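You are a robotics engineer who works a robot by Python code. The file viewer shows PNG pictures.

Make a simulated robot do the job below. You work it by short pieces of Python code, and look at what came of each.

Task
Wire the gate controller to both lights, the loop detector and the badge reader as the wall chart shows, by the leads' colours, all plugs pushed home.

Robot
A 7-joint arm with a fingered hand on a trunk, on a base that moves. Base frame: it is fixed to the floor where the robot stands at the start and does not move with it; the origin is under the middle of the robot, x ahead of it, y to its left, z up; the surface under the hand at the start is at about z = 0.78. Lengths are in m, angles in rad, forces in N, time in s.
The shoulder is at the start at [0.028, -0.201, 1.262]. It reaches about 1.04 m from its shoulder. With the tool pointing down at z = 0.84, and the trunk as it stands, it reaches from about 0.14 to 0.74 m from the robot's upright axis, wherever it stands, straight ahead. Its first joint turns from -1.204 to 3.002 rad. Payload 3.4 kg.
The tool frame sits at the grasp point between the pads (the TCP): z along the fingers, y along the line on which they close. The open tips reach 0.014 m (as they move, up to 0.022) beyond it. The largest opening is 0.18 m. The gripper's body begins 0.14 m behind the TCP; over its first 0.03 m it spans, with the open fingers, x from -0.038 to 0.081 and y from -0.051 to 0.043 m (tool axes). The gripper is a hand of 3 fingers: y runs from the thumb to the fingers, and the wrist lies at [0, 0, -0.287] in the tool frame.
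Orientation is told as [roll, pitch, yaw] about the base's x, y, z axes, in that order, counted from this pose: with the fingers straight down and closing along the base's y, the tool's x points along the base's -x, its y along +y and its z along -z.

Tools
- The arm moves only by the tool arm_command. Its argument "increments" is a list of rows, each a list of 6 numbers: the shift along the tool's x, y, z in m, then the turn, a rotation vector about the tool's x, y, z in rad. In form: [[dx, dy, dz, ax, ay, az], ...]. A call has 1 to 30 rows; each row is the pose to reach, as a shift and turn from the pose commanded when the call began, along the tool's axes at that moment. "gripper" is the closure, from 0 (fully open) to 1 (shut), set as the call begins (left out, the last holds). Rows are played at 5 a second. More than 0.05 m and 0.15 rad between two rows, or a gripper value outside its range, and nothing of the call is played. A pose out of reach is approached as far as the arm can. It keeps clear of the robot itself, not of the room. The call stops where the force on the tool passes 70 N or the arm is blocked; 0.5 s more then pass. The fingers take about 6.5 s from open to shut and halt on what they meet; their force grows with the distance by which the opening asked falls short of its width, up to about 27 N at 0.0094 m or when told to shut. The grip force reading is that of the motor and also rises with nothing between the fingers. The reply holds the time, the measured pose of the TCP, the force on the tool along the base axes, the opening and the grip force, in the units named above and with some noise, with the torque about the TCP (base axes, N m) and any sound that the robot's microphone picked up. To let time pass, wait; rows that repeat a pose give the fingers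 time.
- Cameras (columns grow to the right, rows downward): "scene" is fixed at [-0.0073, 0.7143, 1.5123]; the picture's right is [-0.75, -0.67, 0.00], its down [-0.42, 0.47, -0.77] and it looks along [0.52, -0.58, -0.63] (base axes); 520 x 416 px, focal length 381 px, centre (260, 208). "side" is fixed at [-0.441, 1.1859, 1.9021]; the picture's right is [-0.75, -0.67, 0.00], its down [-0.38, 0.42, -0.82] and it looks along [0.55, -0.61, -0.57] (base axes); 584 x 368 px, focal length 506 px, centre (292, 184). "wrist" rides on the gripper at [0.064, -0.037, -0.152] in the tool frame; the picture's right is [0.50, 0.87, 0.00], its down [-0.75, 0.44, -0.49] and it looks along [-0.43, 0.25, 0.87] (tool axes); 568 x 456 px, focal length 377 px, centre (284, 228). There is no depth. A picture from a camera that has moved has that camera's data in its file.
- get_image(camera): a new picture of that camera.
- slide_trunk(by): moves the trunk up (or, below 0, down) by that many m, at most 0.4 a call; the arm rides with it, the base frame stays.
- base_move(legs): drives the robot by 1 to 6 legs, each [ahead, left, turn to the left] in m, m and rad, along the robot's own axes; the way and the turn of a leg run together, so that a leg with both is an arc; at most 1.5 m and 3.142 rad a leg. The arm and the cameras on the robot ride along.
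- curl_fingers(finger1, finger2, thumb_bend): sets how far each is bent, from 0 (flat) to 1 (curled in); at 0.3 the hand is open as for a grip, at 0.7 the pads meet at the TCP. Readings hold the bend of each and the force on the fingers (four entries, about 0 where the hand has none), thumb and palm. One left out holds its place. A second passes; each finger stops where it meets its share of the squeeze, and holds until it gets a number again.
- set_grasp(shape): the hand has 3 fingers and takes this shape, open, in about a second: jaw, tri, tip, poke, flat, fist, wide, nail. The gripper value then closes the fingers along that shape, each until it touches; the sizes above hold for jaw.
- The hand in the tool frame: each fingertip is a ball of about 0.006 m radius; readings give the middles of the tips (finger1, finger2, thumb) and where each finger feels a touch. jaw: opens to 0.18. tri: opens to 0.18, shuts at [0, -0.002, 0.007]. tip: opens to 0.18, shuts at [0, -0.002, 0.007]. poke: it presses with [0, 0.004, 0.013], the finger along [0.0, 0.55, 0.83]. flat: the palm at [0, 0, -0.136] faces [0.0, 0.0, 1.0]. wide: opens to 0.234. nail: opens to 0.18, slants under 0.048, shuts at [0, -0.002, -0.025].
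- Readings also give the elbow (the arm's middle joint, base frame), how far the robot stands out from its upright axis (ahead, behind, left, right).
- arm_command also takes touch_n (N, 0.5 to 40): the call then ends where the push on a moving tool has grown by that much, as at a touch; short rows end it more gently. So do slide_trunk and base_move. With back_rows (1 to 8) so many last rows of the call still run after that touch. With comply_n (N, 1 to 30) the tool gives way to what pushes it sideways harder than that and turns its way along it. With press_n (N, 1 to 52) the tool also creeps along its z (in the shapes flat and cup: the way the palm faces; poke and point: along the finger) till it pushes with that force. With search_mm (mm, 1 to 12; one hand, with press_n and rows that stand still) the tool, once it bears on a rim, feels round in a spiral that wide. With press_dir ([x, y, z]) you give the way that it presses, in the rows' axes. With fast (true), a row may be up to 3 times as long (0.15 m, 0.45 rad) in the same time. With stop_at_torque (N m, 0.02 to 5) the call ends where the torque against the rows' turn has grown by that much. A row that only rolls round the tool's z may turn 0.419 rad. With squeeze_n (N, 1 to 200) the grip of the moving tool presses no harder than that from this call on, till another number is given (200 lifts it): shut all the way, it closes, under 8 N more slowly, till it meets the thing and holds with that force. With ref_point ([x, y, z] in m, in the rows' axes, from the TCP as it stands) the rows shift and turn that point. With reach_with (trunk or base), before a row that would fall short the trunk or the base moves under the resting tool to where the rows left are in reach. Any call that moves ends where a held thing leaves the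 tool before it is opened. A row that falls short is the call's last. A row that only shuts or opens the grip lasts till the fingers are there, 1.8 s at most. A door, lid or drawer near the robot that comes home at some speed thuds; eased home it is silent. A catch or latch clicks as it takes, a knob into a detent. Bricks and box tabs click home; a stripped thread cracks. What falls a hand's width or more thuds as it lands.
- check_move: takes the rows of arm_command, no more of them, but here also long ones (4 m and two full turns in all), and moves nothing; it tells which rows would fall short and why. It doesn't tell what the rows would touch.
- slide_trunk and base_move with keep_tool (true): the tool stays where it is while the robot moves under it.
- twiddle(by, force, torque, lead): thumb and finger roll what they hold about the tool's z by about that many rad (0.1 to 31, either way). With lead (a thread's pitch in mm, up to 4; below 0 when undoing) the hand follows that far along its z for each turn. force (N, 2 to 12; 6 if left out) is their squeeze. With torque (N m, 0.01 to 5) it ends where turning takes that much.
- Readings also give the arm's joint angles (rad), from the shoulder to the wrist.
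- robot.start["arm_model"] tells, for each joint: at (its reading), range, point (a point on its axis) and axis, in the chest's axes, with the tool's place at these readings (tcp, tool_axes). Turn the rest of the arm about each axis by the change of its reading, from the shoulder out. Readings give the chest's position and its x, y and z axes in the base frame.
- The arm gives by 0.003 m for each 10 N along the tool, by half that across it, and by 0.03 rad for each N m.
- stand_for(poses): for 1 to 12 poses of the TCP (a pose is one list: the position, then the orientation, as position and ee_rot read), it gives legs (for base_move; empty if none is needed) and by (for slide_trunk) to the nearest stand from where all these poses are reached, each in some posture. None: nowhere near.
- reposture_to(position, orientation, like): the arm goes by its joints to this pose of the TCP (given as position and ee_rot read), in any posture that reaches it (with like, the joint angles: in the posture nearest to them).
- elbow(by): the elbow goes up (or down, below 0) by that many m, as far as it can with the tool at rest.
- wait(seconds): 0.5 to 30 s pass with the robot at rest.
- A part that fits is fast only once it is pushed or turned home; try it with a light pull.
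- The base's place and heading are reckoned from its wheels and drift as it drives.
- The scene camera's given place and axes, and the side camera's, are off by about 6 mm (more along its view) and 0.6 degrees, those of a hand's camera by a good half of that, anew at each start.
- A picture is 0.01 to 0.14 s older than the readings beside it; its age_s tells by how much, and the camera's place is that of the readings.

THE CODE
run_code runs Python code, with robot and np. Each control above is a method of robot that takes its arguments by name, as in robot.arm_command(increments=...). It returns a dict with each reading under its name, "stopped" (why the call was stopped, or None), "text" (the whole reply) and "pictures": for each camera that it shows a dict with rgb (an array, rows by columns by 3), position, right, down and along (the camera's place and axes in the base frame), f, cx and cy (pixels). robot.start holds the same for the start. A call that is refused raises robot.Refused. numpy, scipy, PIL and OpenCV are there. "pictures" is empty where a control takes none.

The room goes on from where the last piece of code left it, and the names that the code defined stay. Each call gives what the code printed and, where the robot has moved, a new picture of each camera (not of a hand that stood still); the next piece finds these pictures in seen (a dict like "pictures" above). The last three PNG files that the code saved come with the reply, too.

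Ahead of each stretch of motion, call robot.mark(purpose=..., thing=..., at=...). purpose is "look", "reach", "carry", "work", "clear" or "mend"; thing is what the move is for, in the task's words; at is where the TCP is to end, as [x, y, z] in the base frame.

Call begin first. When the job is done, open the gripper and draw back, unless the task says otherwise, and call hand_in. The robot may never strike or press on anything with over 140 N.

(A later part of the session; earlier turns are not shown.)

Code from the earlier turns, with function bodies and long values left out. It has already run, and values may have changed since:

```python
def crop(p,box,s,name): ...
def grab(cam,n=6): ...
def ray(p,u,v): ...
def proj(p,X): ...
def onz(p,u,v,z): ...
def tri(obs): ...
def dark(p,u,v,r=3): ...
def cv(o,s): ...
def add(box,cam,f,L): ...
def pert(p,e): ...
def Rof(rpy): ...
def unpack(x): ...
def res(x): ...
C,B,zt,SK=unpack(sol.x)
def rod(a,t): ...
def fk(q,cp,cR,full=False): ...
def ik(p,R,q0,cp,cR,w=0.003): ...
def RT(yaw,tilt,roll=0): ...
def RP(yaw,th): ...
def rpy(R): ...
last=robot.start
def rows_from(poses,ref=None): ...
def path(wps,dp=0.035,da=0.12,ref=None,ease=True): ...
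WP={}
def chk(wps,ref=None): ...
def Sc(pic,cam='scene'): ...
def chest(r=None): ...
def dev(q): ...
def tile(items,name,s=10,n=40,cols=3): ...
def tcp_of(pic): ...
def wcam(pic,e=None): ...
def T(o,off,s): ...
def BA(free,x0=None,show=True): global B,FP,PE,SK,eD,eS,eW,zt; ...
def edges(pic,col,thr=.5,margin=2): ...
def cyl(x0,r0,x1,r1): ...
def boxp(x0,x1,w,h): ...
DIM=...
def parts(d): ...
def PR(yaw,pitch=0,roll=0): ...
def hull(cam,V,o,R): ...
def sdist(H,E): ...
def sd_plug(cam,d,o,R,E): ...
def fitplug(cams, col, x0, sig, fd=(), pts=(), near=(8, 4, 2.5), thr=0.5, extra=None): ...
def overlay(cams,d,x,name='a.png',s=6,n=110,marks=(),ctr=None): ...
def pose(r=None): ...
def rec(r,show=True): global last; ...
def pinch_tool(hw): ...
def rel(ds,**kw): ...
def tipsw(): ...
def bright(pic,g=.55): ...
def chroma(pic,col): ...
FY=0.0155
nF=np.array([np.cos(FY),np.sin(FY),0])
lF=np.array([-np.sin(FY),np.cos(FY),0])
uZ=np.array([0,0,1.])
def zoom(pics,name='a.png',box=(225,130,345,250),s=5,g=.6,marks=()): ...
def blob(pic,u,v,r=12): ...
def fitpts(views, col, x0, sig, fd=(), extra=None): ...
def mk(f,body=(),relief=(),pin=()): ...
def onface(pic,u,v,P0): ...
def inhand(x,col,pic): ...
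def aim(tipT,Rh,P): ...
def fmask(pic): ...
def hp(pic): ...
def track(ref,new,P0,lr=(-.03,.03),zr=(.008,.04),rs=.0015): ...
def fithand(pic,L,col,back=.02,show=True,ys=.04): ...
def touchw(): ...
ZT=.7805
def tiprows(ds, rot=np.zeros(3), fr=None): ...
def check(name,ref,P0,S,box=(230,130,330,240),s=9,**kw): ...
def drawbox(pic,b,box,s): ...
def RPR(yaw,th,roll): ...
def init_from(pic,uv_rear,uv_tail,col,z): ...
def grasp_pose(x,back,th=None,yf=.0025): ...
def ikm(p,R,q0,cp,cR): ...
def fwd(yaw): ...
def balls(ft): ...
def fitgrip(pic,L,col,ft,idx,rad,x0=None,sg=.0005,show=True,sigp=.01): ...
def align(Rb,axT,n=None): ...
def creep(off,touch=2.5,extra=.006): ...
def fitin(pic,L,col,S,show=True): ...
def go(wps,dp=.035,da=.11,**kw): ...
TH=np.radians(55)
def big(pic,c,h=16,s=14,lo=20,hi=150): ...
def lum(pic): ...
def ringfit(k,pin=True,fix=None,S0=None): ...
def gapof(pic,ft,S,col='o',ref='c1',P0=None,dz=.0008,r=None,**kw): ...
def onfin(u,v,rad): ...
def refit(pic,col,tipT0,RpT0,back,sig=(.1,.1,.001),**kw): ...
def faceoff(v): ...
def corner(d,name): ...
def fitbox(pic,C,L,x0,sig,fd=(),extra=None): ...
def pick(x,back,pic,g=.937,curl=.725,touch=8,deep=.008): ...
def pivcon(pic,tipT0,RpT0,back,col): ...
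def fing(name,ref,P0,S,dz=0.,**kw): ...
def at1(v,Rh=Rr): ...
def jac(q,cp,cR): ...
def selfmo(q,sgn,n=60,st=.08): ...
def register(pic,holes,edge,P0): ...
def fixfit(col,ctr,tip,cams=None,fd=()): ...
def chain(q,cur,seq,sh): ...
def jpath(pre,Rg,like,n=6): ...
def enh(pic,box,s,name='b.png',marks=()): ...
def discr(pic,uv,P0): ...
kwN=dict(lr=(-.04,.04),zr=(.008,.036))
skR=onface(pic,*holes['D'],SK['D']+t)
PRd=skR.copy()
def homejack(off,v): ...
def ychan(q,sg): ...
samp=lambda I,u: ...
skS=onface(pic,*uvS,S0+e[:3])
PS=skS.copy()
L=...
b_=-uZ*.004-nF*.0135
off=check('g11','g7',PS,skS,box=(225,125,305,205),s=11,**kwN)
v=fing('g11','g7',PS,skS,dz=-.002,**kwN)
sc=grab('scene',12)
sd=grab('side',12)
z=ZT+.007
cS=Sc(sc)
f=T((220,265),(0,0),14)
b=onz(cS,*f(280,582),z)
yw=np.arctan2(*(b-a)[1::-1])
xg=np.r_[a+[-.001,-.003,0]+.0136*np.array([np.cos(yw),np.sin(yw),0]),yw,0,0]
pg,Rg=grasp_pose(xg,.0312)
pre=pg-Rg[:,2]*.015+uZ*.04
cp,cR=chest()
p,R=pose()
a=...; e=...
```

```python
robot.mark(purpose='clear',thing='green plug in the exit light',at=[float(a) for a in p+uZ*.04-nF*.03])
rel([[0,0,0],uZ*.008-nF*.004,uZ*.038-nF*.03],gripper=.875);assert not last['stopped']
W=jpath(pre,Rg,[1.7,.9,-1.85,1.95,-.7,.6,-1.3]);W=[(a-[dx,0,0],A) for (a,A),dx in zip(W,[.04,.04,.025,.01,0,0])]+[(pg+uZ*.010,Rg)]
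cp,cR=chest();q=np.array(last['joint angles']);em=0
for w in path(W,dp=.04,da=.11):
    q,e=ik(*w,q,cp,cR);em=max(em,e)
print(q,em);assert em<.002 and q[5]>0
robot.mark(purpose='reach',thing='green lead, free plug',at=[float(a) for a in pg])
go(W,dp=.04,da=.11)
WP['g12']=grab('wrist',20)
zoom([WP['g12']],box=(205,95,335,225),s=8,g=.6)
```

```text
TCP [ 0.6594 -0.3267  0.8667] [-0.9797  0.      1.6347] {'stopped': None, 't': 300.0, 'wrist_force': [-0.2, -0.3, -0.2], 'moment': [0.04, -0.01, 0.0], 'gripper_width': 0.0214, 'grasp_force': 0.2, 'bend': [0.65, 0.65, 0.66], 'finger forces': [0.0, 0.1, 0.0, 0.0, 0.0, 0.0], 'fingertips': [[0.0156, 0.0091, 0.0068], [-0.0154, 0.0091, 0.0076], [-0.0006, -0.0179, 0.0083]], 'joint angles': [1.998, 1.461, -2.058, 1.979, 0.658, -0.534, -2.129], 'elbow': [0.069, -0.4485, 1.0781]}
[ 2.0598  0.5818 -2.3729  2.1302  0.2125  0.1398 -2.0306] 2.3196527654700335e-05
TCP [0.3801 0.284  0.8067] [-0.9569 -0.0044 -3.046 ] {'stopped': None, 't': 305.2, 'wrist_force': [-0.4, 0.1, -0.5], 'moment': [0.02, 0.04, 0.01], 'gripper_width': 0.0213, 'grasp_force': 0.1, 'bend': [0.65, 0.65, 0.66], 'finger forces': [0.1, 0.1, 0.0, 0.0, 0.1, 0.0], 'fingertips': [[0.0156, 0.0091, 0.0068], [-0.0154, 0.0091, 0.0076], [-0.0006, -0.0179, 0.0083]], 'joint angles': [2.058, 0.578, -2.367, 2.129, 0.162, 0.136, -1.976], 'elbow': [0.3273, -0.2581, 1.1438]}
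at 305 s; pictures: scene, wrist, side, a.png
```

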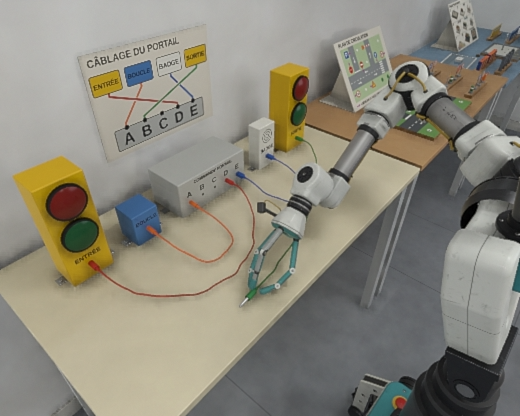

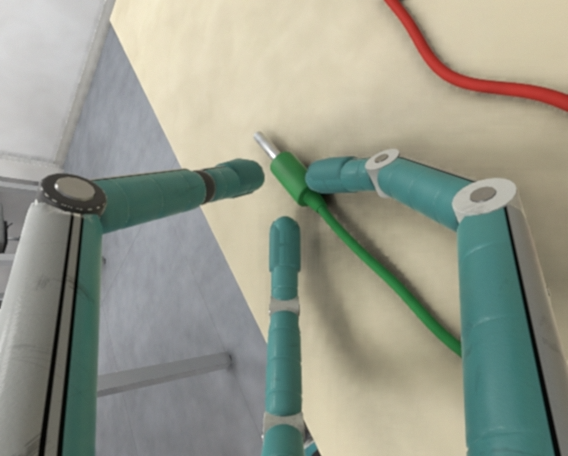

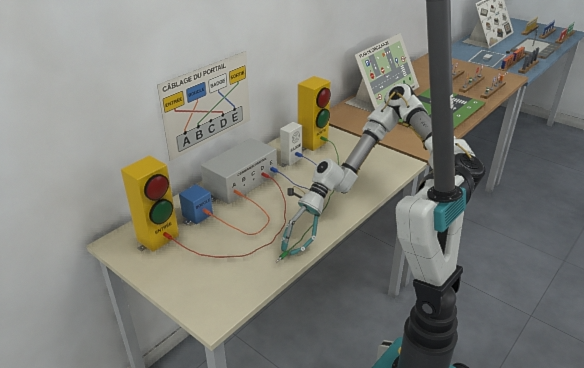

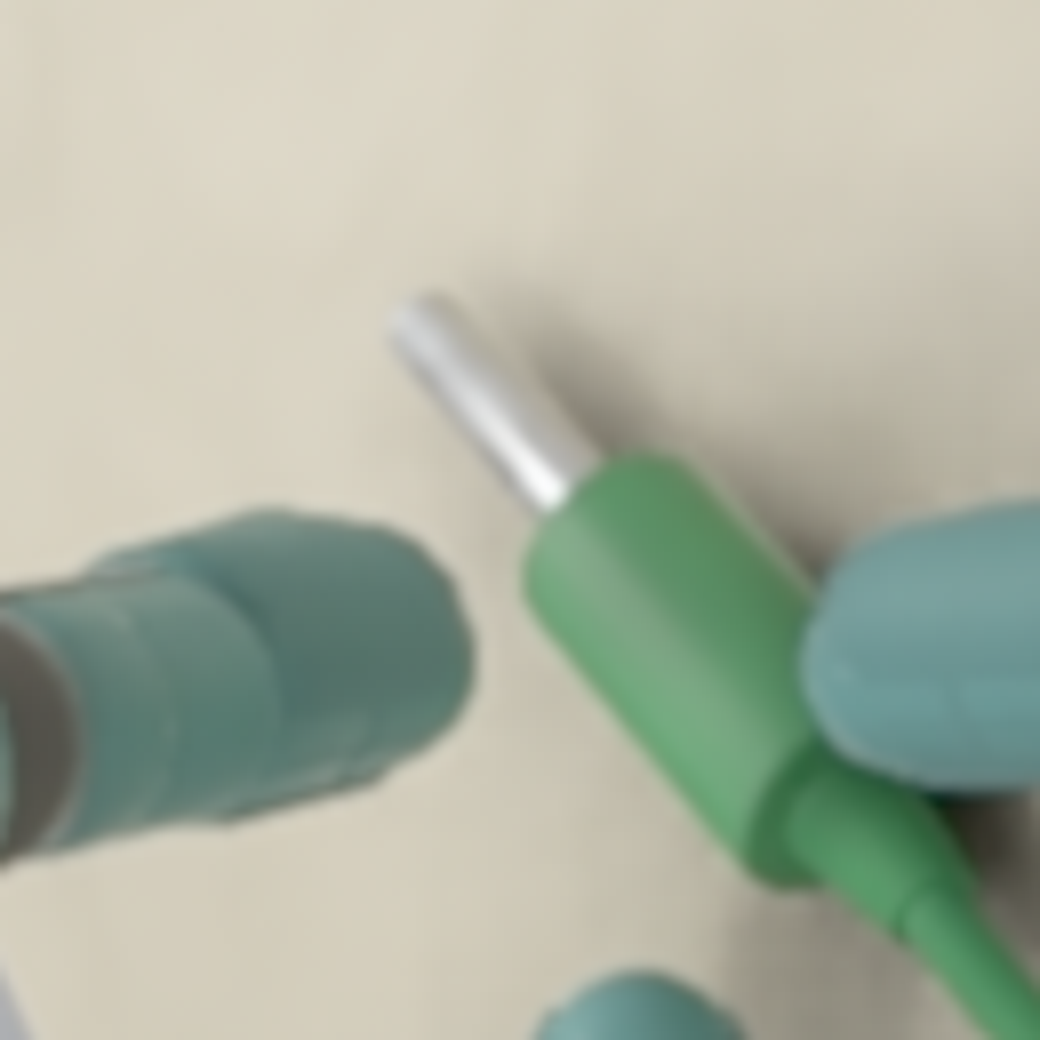

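```python
pic=WP['g12'];f=T((205,95),(0,0),8)
L=mk(f,body=[(523,572),(531,538),(567,493),(603,463),(644,451),(680,461),(725,512),(800,600),(533,610),(602,700),(672,786),(745,870),(778,888),(815,887)],relief=[(838,893),(870,917),(902,940),(930,805),(952,845),(972,882)],pin=[(390,338),(399,308),(429,292),(451,303),(408,368),(464,434),(529,512),(564,415),(597,452)])
xg12,_=fitpts([(wcam(pic),L)],'g',xg,[.005,.005,.005,.2,.002,.001],extra=lambda o,R:[(o[2]-.007-ZT+.0003)/.0004])
overlay([wcam(pic)],DIM['g'],xg12,s=7,n=140,name='b.png')
pick(xg12,.0312,pic,g=.9,touch=7.5)
WP['g13']=grab('wrist',20)
zoom([WP['g13']],box=(205,95,335,225),s=8,g=.6)
```

```text
fit [0.3798 0.3173 0.7873 1.6576 0.0004 0.    ] {} rms 0.43 sd [0.0002 0.0003 0.0003 0.0028 0.0019 0.001 ]
TCP [0.3864 0.2835 0.7978] [-0.9535 -0.0022 -3.0519] {'stopped': "stopped in row 12: the force on the tool changed by as much as was asked; the commanded pose now lies on the row's line, as far along as the tool got", 't': 308.0, 'wrist_force': [0.2, 0.8, 6.4], 'moment': [0.01, 0.0, 0.06], 'gripper_width': 0.0164, 'grasp_force': 0.0, 'bend': [0.67, 0.66, 0.67], 'finger forces': [2.8, 3.2, 0.0, 0.1, 0.1, 0.1], 'fingertips': [[0.0127, 0.0069, 0.0069], [-0.0131, 0.0073, 0.0062], [-0.0004, -0.0153, 0.0081]], 'touch': [[0.0195, 0.0151, 0.0066], [-0.0196, 0.015, 0.0072], None], 'joint angles': [2.033, 0.576, -2.363, 2.11, 0.148, 0.131, -1.977], 'elbow': [0.333, -0.2577, 1.1411], 'stopped in row 12': "the force on the tool changed by as much as was asked; the commanded pose now lies on the row's line, as far along as the tool got"}
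[[0.3989 0.2862 0.7881]
 [0.3733 0.2831 0.7883]
 [0.3846 0.2988 0.8056]] [array([0.4061, 0.2819, 0.7816]), array([0.3671, 0.2789, 0.7814]), None]
TCP [0.3842 0.283  0.7934] [-0.9508 -0.0014 -3.0534] {'stopped': None, 't': 309.0, 'wrist_force': [1.1, -0.5, -0.7], 'mean force': [-0.04, 0.45, 1.37], 'moment': [-0.01, -0.02, 0.01], 'gripper_width': 0.0052, 'grasp_force': 4.8, 'bend': [0.69, 0.69, 0.67], 'finger forces': [4.5, 4.6, 0.0, 0.0, 0.1, 0.0], 'fingertips': [[0.008, 0.0021, 0.0063], [-0.008, 0.0031, 0.0072], [-0.0004, -0.0153, 0.0081]], 'touch': [[0.0047, 0.0029, 0.0071], [-0.0021, 0.0028, 0.0072], None], 'joint angles': [2.028, 0.576, -2.363, 2.11, 0.147, 0.126, -1.979], 'elbow': [0.3316, -0.2583, 1.1349]}
[[0.3918 0.2876 0.788 ]
 [0.3759 0.2863 0.7867]
 [0.3824 0.2983 0.8011]] [array([0.3885, 0.2875, 0.7869]), array([0.3817, 0.287 , 0.7869]), None]
at 309 s; pictures: scene, wrist, side, b.png, a.png
```

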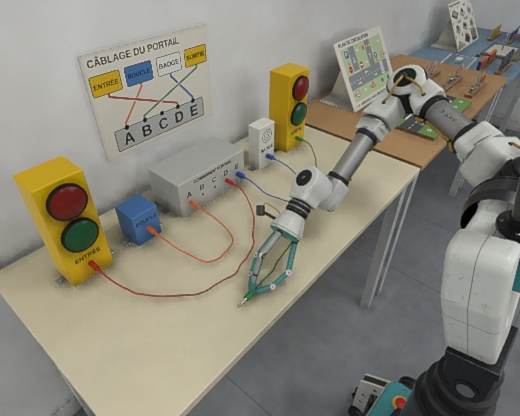

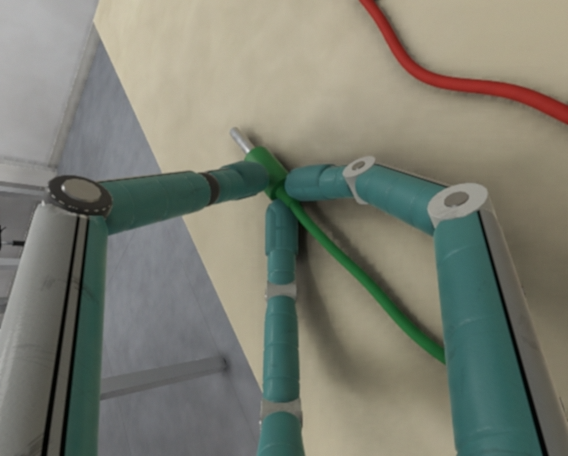

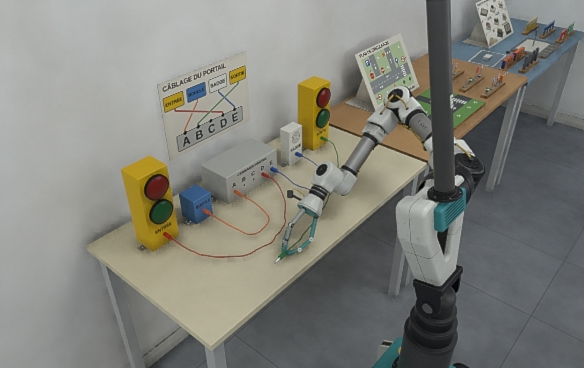

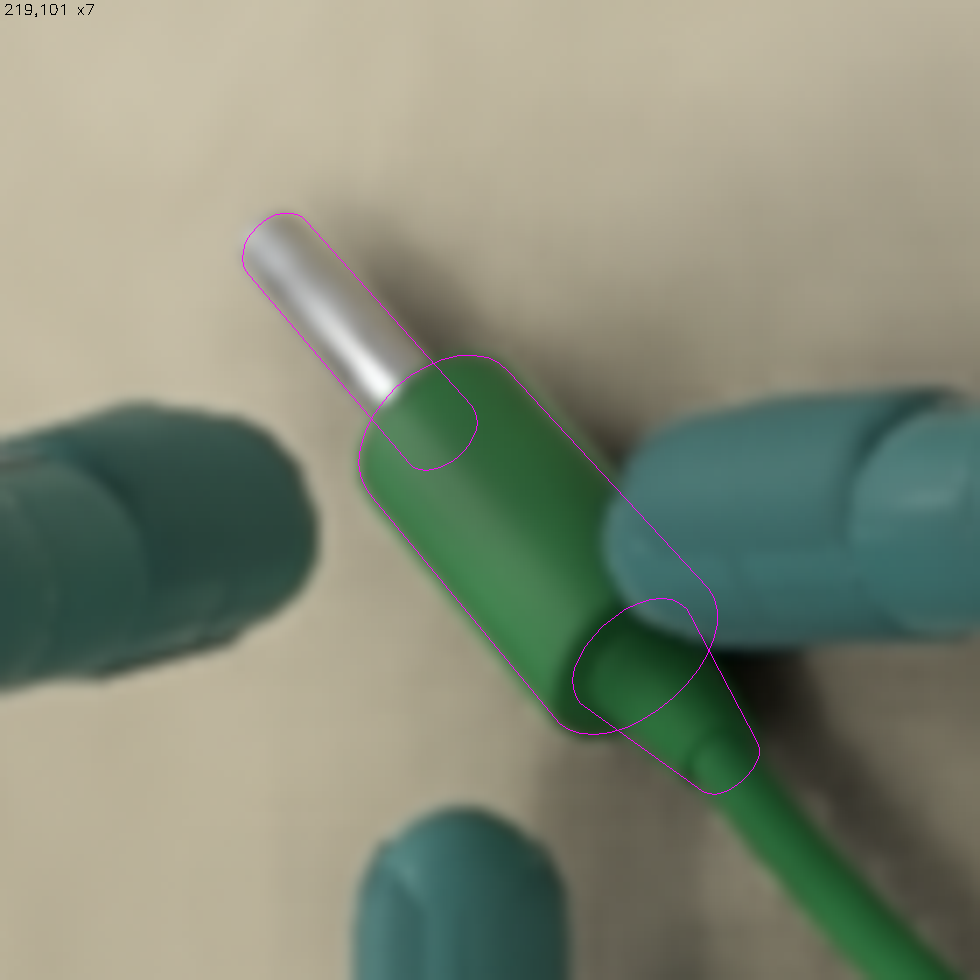

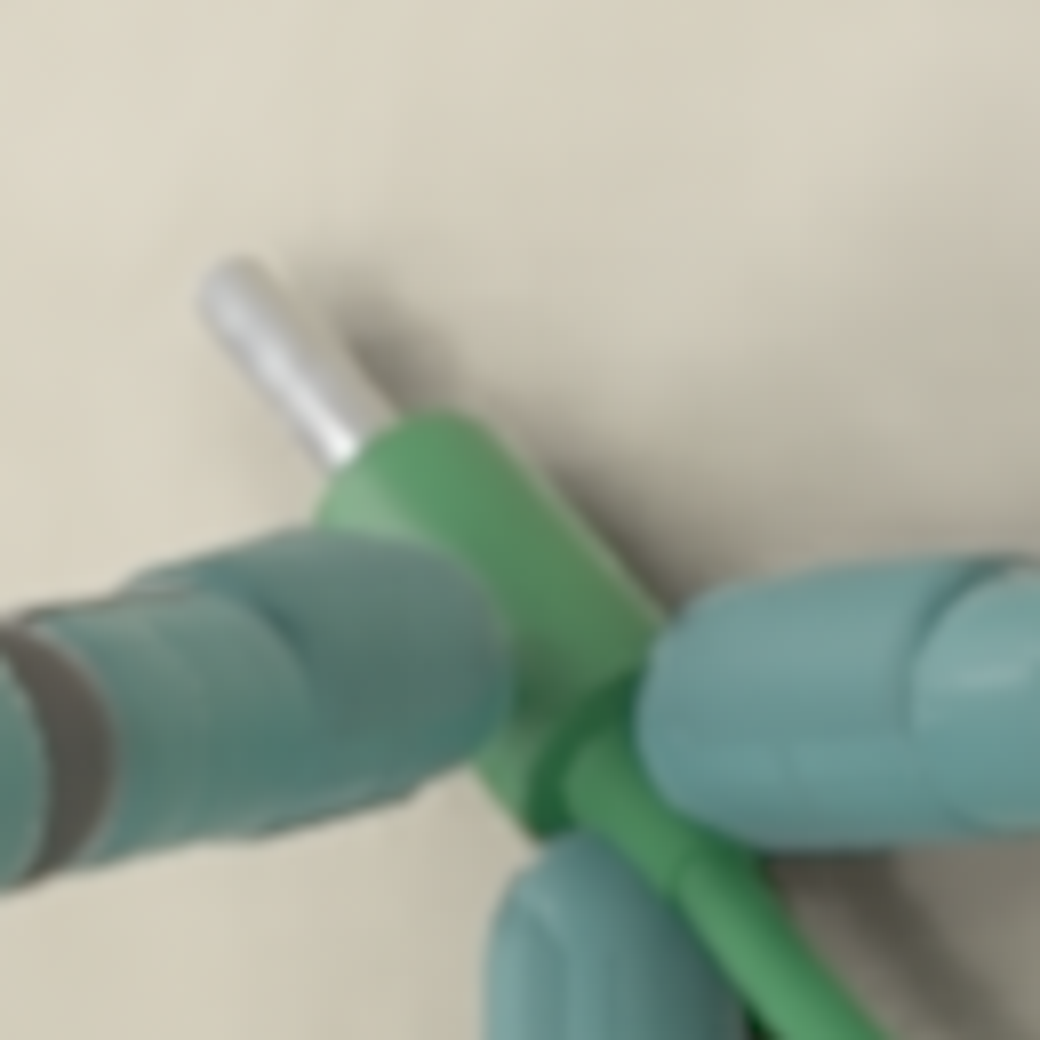

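```python
pic=WP['g13']
L=mk(f,body=[(316,522),(326,488),(357,449),(397,420),(440,409),(480,420),(532,478),(592,545),(660,620),(480,778),(528,835)],relief=[(615,850),(665,903),(752,865)],pin=[(198,298),(209,270),(239,254),(262,264),(216,331),(272,399),(328,465),(362,375),(392,408)])
xg13,_=fitpts([(wcam(pic),L)],'g',xg12,[.005,.005,.005,.2,.02,.001],extra=lambda o,R:[(o[2]-.007-ZT+.0003)/.0002])
tipT,RpT=inhand(xg13,'g',pic);print(tipT);p,R=pose();print([PR(*xg13[3:]).T@(p+R@a-xg13[:3]) for a in balls(last['fingertips'])])
Rs_=RP(FY-.01,TH+.015);tgt=SK['B']+[-.002,-.002,.001]-nF*.02-Rs_@tipT
robot.mark(purpose='carry',thing='green plug, to socket B of the gate controller',at=[float(a) for a in tgt])
W=[(p+[.001,-.003,.018],RP(1.62,TH)),(np.array([.45,.225,.85]),RP(1.15,TH)),(np.array([.555,.165,.85]),RP(.45,TH)),(tgt-nF*.014+uZ*.003+lF*.001,RP(.04,TH+.015)),(tgt,Rs_)]
cp,cR=chest();q=np.array(last['joint angles']);em=0
for w in path(W,dp=.016,da=.075):
    q,e=ik(*w,q,cp,cR);em=max(em,e)
print(q,em);assert em<.002
r=go(W,dp=.016,da=.075)
WP['g14']=grab('wrist',40)
zoom([WP['g14']],box=(185,75,335,225),s=7,g=.7,marks=[SK['B'],last['p']+last['R']@tipT]);enh(WP['g14'],(210,100,280,170),14)
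```

```text
fit [ 0.381   0.3199  0.7871  1.657  -0.0245  0.    ] {} rms 0.51 sd [0.0001 0.0003 0.0002 0.0043 0.0064 0.001 ]
[ 0.0001 -0.0316  0.0561]
[array([-0.0328, -0.0093, -0.0011]), array([-0.0327,  0.0094, -0.0024]), array([-0.0203,  0.0004,  0.0142])]
[ 1.9019  0.4331 -2.0948  2.0835  0.4255 -1.3775 -1.1359] 6.7247095161886465e-06
TCP [0.6395 0.1455 0.8299] [-0.9763 -0.0061  1.5735] {'stopped': None, 't': 314.6, 'wrist_force': [0.1, -0.8, -0.2], 'moment': [0.0, -0.03, 0.02], 'gripper_width': 0.0053, 'grasp_force': 5.4, 'bend': [0.69, 0.69, 0.67], 'finger forces': [4.7, 4.7, 0.0, 0.0, 0.0, 0.0], 'fingertips': [[0.008, 0.0021, 0.0063], [-0.008, 0.0031, 0.0072], [-0.0004, -0.0153, 0.0081]], 'touch': [[0.0036, 0.0034, 0.0071], [-0.0028, 0.0027, 0.0067], None], 'joint angles': [1.89, 0.424, -2.077, 2.079, 0.426, -1.393, -1.143], 'elbow': [0.3652, -0.2025, 1.1005]}
at 315 s; pictures: scene, wrist, side, a.png, b.png
```

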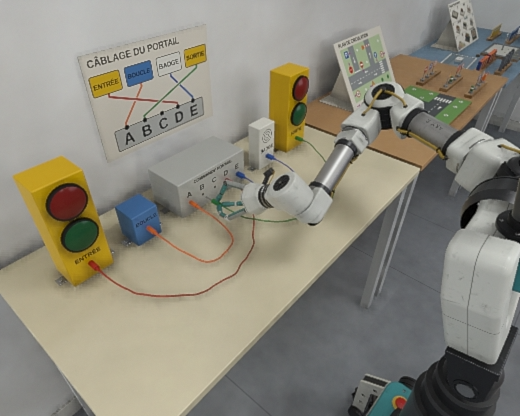

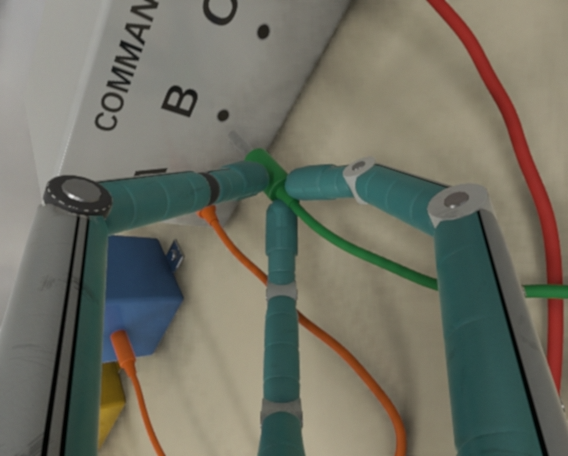

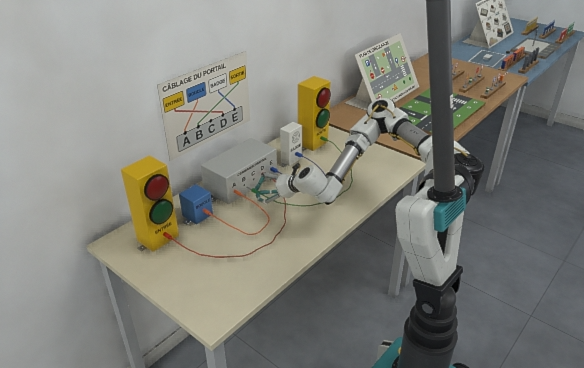

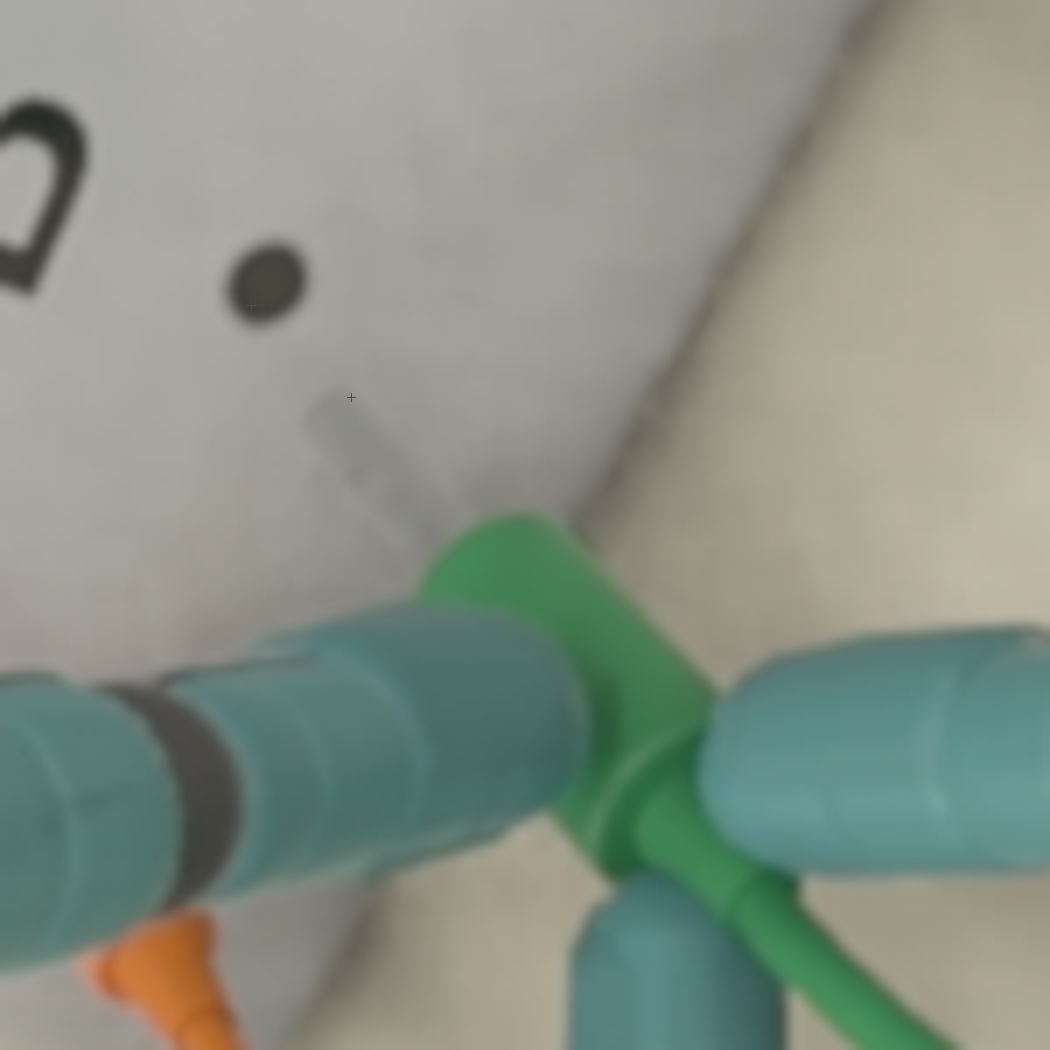

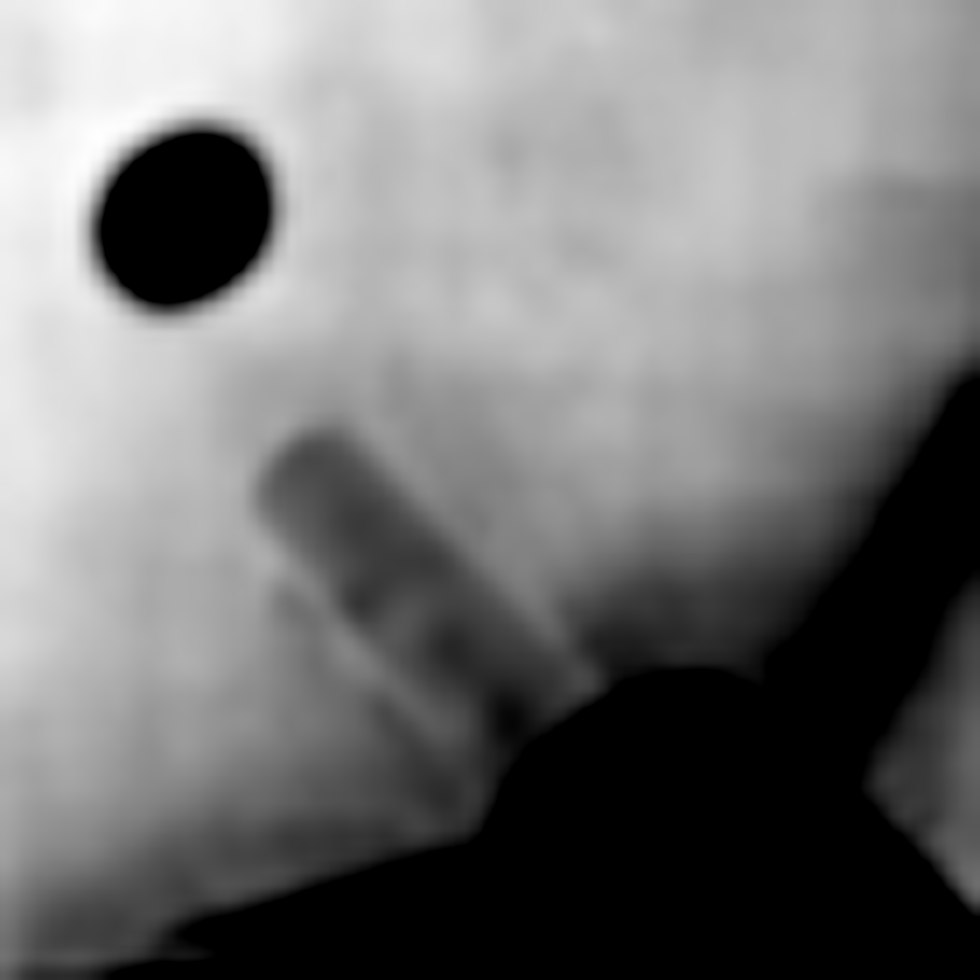

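```python
pic=WP['g14'];f=T((185,75),(0,0),7);f2=T((210,100),(0,0),14)
L=mk(f,body=[(417,595),(428,570),(450,545),(485,521),(522,511),(556,521),(603,570),(655,625),(712,688),(553,818),(603,872)],relief=[(668,876),(726,922),(797,885)])+mk(f2,pin=[(247,495),(272,444),(322,420),(360,432),(270,548),(360,655),(448,750),(480,550),(580,655)])
x0,ex=pivcon(pic,tipT,RpT,.033,'g')
xg14,_=fitpts([(wcam(pic),L)],'g',x0,[.005,.005,.005,.1,.1,.001],extra=ex)
overlay([wcam(pic)],DIM['g'],xg14,s=7,n=140)
holes={'B':blob(pic,223.2,115.6,r=11),'C':blob(pic,263.5,32,r=12)}
t=register(pic,holes,[f(870,22),f(780,178),f(690,335),f(595,498),f(368,905),f(320,988)],SK['B'])
skG=onface(pic,*holes['B'],SK['B']+t);PG=skG.copy()
tipT,RpT=inhand(xg14,'g',pic);off=faceoff(tcp_of(pic)[0]+tcp_of(pic)[1]@tipT-skG);print(off,tipT)
print(faceoff(onface(pic,*holes['C'],PG)-skG))
pt,e,rms=track(WP['r11'],pic,PRd,lr=(.045,.125),zr=(-.006,.07),rs=.004);print(e,rms,skR+lF*.1-e[:3]-skG)
```

```text
fit [0.6766 0.1467 0.8246 0.0396 0.0085 0.0047] {} rms 0.45 sd [0.0002 0.0001 0.0002 0.0032 0.0053 0.001 ]
shift [-0.0015 -0.0019 -0.0007] res [ 0.2  0.3  0.1 -0.1 -1.6 -0.9 -0.4  0.6  0.5  1.  -0.5 -0.6 -0.2] sd [0.0006 0.0002 0.0004]
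[-0.02    0.0023  0.0015] [-0.0021 -0.0317  0.0558]
[-0.     -0.05   -0.0001]
[-0.0098 -0.0035  0.0082  0.001   0.0007  0.0018] 0.2541804281075785 [ 0.0099  0.0036 -0.0064]
at 315 s; pictures: a.png
```

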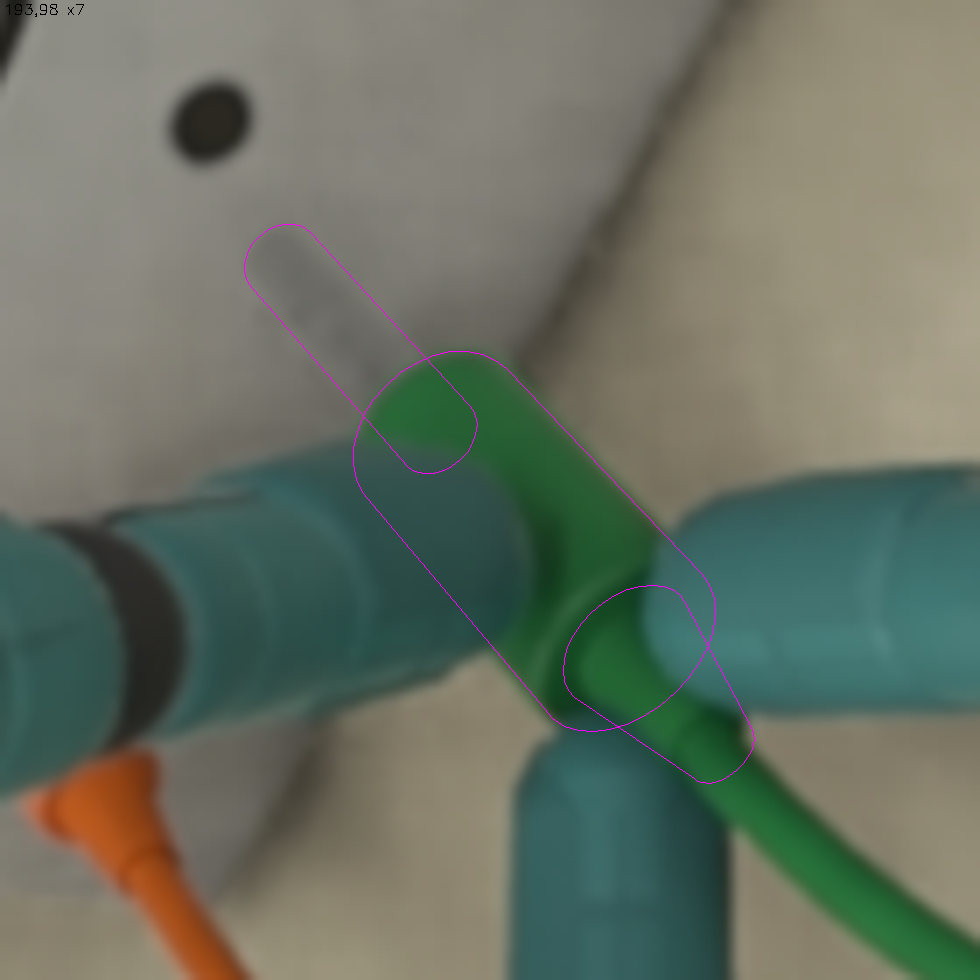

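```python
robot.mark(purpose='work',thing='green plug into socket B of the gate controller',at=[.688,.146,.832])
d=-lF*off[1]-uZ*off[2]+nF*(-off[0]-.005)
rel(tiprows([d*s for s in (.3,.6,.85,1)],rot=-uZ*.024+lF*.004,fr=[.35,.7,1]))
kwG=dict(lr=(-.055,.018),zr=(.009,.07))
off=check('g15','g14',PG,skG,box=(205,100,285,180),s=11,**kwG);v0=fing('g15','g14',PG,skG,dz=-.0018,**kwG)
```

```text
TCP [0.6533 0.1453 0.8276] [-0.9751 -0.0109  1.5555] {'stopped': None, 't': 316.1, 'wrist_force': [0.7, 0.1, 1.0], 'moment': [0.02, 0.0, -0.01], 'gripper_width': 0.0053, 'grasp_force': 4.6, 'bend': [0.69, 0.69, 0.67], 'finger forces': [4.6, 4.7, 0.1, 0.0, 0.0, 0.0], 'fingertips': [[0.008, 0.0021, 0.0063], [-0.008, 0.0031, 0.0072], [-0.0004, -0.0153, 0.0081]], 'touch': [[0.0044, 0.003, 0.0065], [-0.0025, 0.0024, 0.0072], None], 'joint angles': [1.881, 0.41, -2.07, 2.03, 0.438, -1.377, -1.148], 'elbow': [0.3631, -0.1934, 1.1001]}
tip-socket (in,left,up) if unslipped [-0.0057  0.0001 -0.0009] e [ 0.0004 -0.0006 -0.0001 -0.002  -0.0008 -0.002 ] 0.08
fingers mid - socket [-0.0653 -0.     -0.0011] pitch_up 0.017 yaw 0.0
at 316 s; pictures: scene, wrist, side, a.png
```

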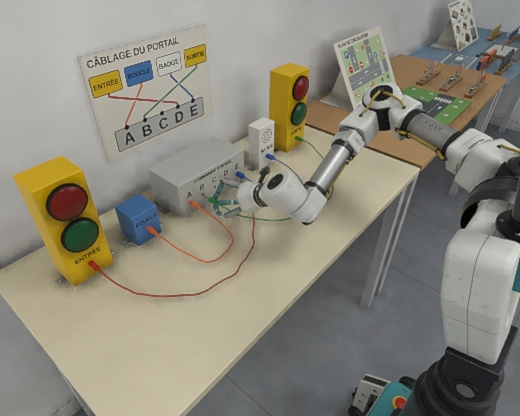

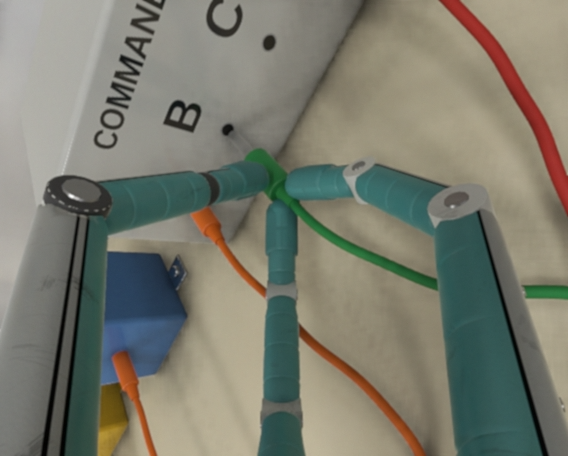

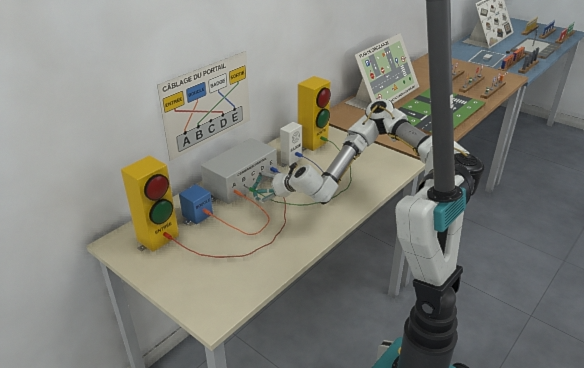

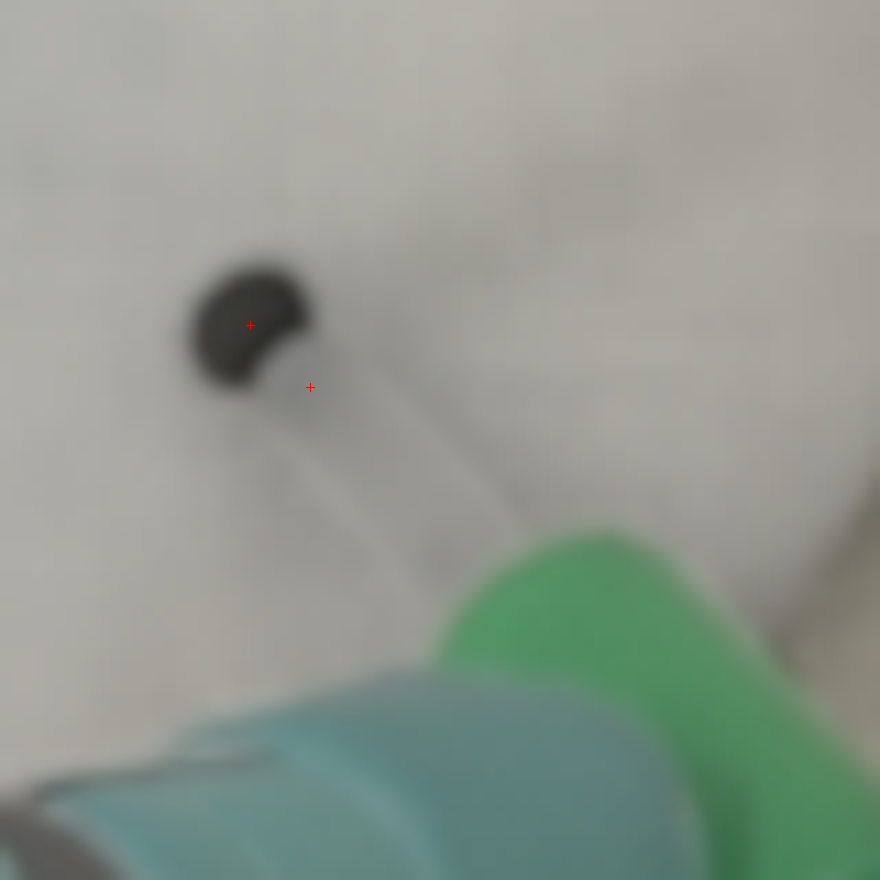

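```python
lat=(-lF*off[1]-uZ*off[2])
rel([lat+nF*s+uZ*np.interp(s,[.011,.02],[0,.0009]) for s in list(np.arange(.0015,.0121,.0015))+[.015,.018,.021,.024]],touch_n=7)
off=check('g16','g14',PG,skG,box=(205,100,285,180),s=11,**kwG);v=fing('g16','g14',PG,skG,dz=-.0018,**kwG)
```

```text
TCP [0.6713 0.1451 0.8302] [-0.9758 -0.0093  1.555 ] {'stopped': "stopped in row 12: the force on the tool changed by as much as was asked; the commanded pose now lies on the row's line, as far along as the tool got", 't': 319.0, 'wrist_force': [0.4, 0.7, -0.3], 'moment': [-0.03, -0.03, 0.0], 'gripper_width': 0.0056, 'grasp_force': 4.9, 'bend': [0.69, 0.69, 0.67], 'finger forces': [4.9, 4.6, 0.0, 0.0, 0.0, 0.1], 'fingertips': [[0.0076, 0.004, 0.0078], [-0.0082, 0.0045, 0.007], [-0.0004, -0.0153, 0.0081]], 'touch': [[0.0039, 0.0034, 0.0065], [-0.0028, 0.0043, 0.0073], None], 'joint angles': [1.881, 0.405, -2.061, 1.981, 0.45, -1.342, -1.175], 'elbow': [0.3627, -0.1901, 1.0979], 'stopped in row 12': "the force on the tool changed by as much as was asked; the commanded pose now lies on the row's line, as far along as the tool got"}
tip-socket (in,left,up) if unslipped [ 0.0108 -0.0003  0.0011] e [-0.0011 -0.0005 -0.0007 -0.0004 -0.0003 -0.0016] 0.12
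fingers mid - socket [-0.0492 -0.     -0.0009] pitch_up 0.017 yaw 0.001
at 319 s; pictures: scene, wrist, side, a.png
```

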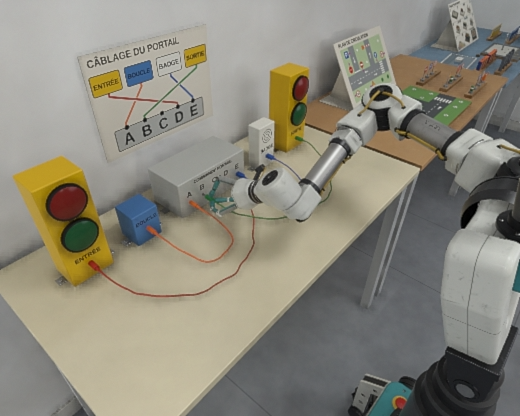

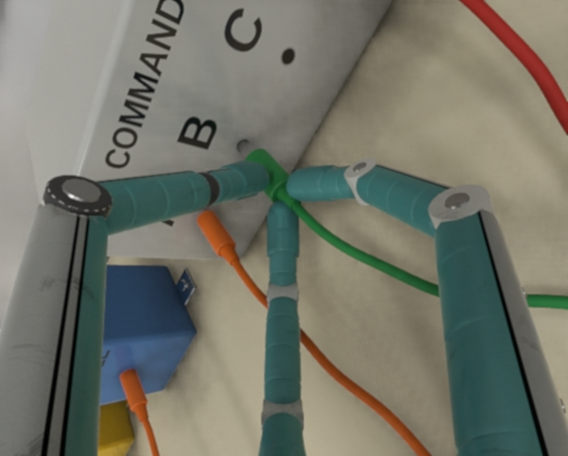

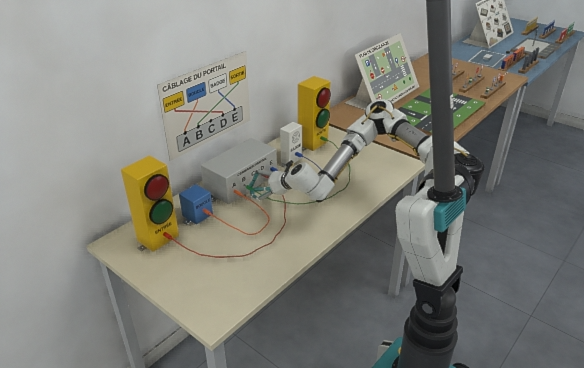

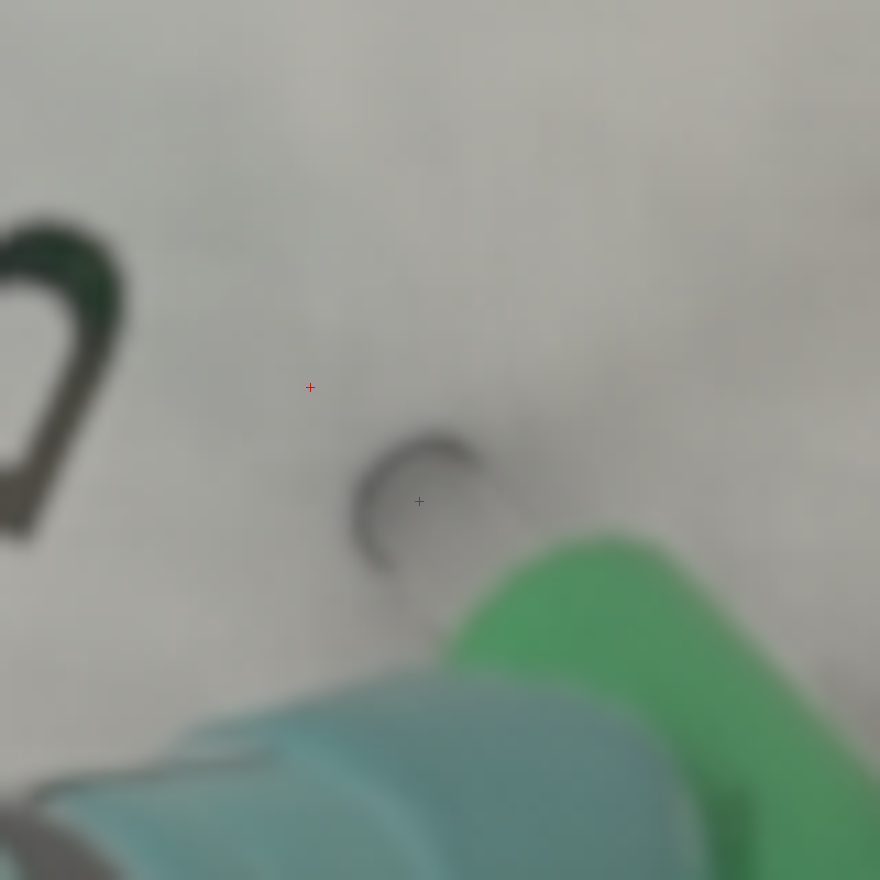

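```python
rel([nF*s+uZ*u for s,u in [(.003,.0008),(.006,.0013),(.009,.0015),(.012,.0016)]])
off=check('g17','g14',PG,skG,box=(215,110,295,190),s=11,**kwG);v=fing('g17','g14',PG,skG,dz=-.0018,**kwG)
F=-last['wrist_force'][0];assert F<12 and off[0]>.015
tot=(-v[0]-.0315)+(17-F)/1400;n=int(np.ceil(tot/.003));lat=-(lF*v[1]+uZ*v[2])*.6;print(tot)
rows=[nF*s+lat+uZ*(17-F)*.00026*np.interp(s,[tot-.016,tot-.008,tot],[0,.6,1]) for s in np.linspace(0,tot,n+1)[1:]]
rel(rows+rows[-1:]*2)
off=check('g18','g14',PG,skG,box=(225,125,305,205),s=11,**kwG);v=fing('g18','g14',PG,skG,dz=-.0018,**kwG)
```

```text
TCP [0.6779 0.144  0.833 ] [-0.9717 -0.0097  1.5553] {'stopped': None, 't': 320.3, 'wrist_force': [-10.9, -0.9, 1.4], 'moment': [0.03, 0.07, 0.0], 'gripper_width': 0.0078, 'grasp_force': 8.0, 'bend': [0.68, 0.69, 0.67], 'finger forces': [8.4, 7.9, 0.0, 0.1, 0.0, 0.1], 'fingertips': [[0.0079, 0.0054, 0.0067], [-0.0064, 0.0056, 0.0072], [-0.0004, -0.0153, 0.0081]], 'touch': [[0.0051, 0.005, 0.0079], [-0.0042, 0.0051, 0.0083], None], 'joint angles': [1.883, 0.403, -2.054, 1.958, 0.463, -1.321, -1.19], 'elbow': [0.3646, -0.194, 1.1007]}
tip-socket (in,left,up) if unslipped [ 0.0177 -0.0005  0.0033] e [-0.0007  0.0005 -0.001  -0.0008 -0.0007 -0.0011] 0.14
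fingers mid - socket [-0.0434 -0.0013  0.0008] pitch_up -0.018 yaw 0.03
0.016296097785824602
TCP [0.6902 0.1465 0.8341] [-0.9693 -0.0077  1.5559] {'stopped': None, 't': 321.9, 'wrist_force': [-16.6, -2.1, 2.8], 'mean force': [-16.2, -1.72, 2.28], 'moment': [0.0, 0.15, -0.06], 'gripper_width': 0.0104, 'grasp_force': 10.9, 'bend': [0.67, 0.69, 0.67], 'finger forces': [13.0, 9.5, 0.1, 0.1, 0.0, 0.0], 'fingertips': [[0.0092, 0.0078, 0.0058], [-0.0063, 0.0074, 0.0061], [-0.0004, -0.0153, 0.0081]], 'touch': [[0.0068, 0.0074, 0.0091], [-0.003, 0.0068, 0.0082], None], 'joint angles': [1.881, 0.391, -2.047, 1.911, 0.48, -1.29, -1.215], 'elbow': [0.3665, -0.1891, 1.0998], 'heard': 'snap'}
tip-socket (in,left,up) if unslipped [0.031  0.0014 0.0045] e [ 0.0003  0.     -0.0008  0.0004  0.0002 -0.0017] 0.21
fingers mid - socket [-0.0321 -0.0001  0.001 ] pitch_up -0.031 yaw 0.003
at 322 s; pictures: scene, wrist, side, a.png
```

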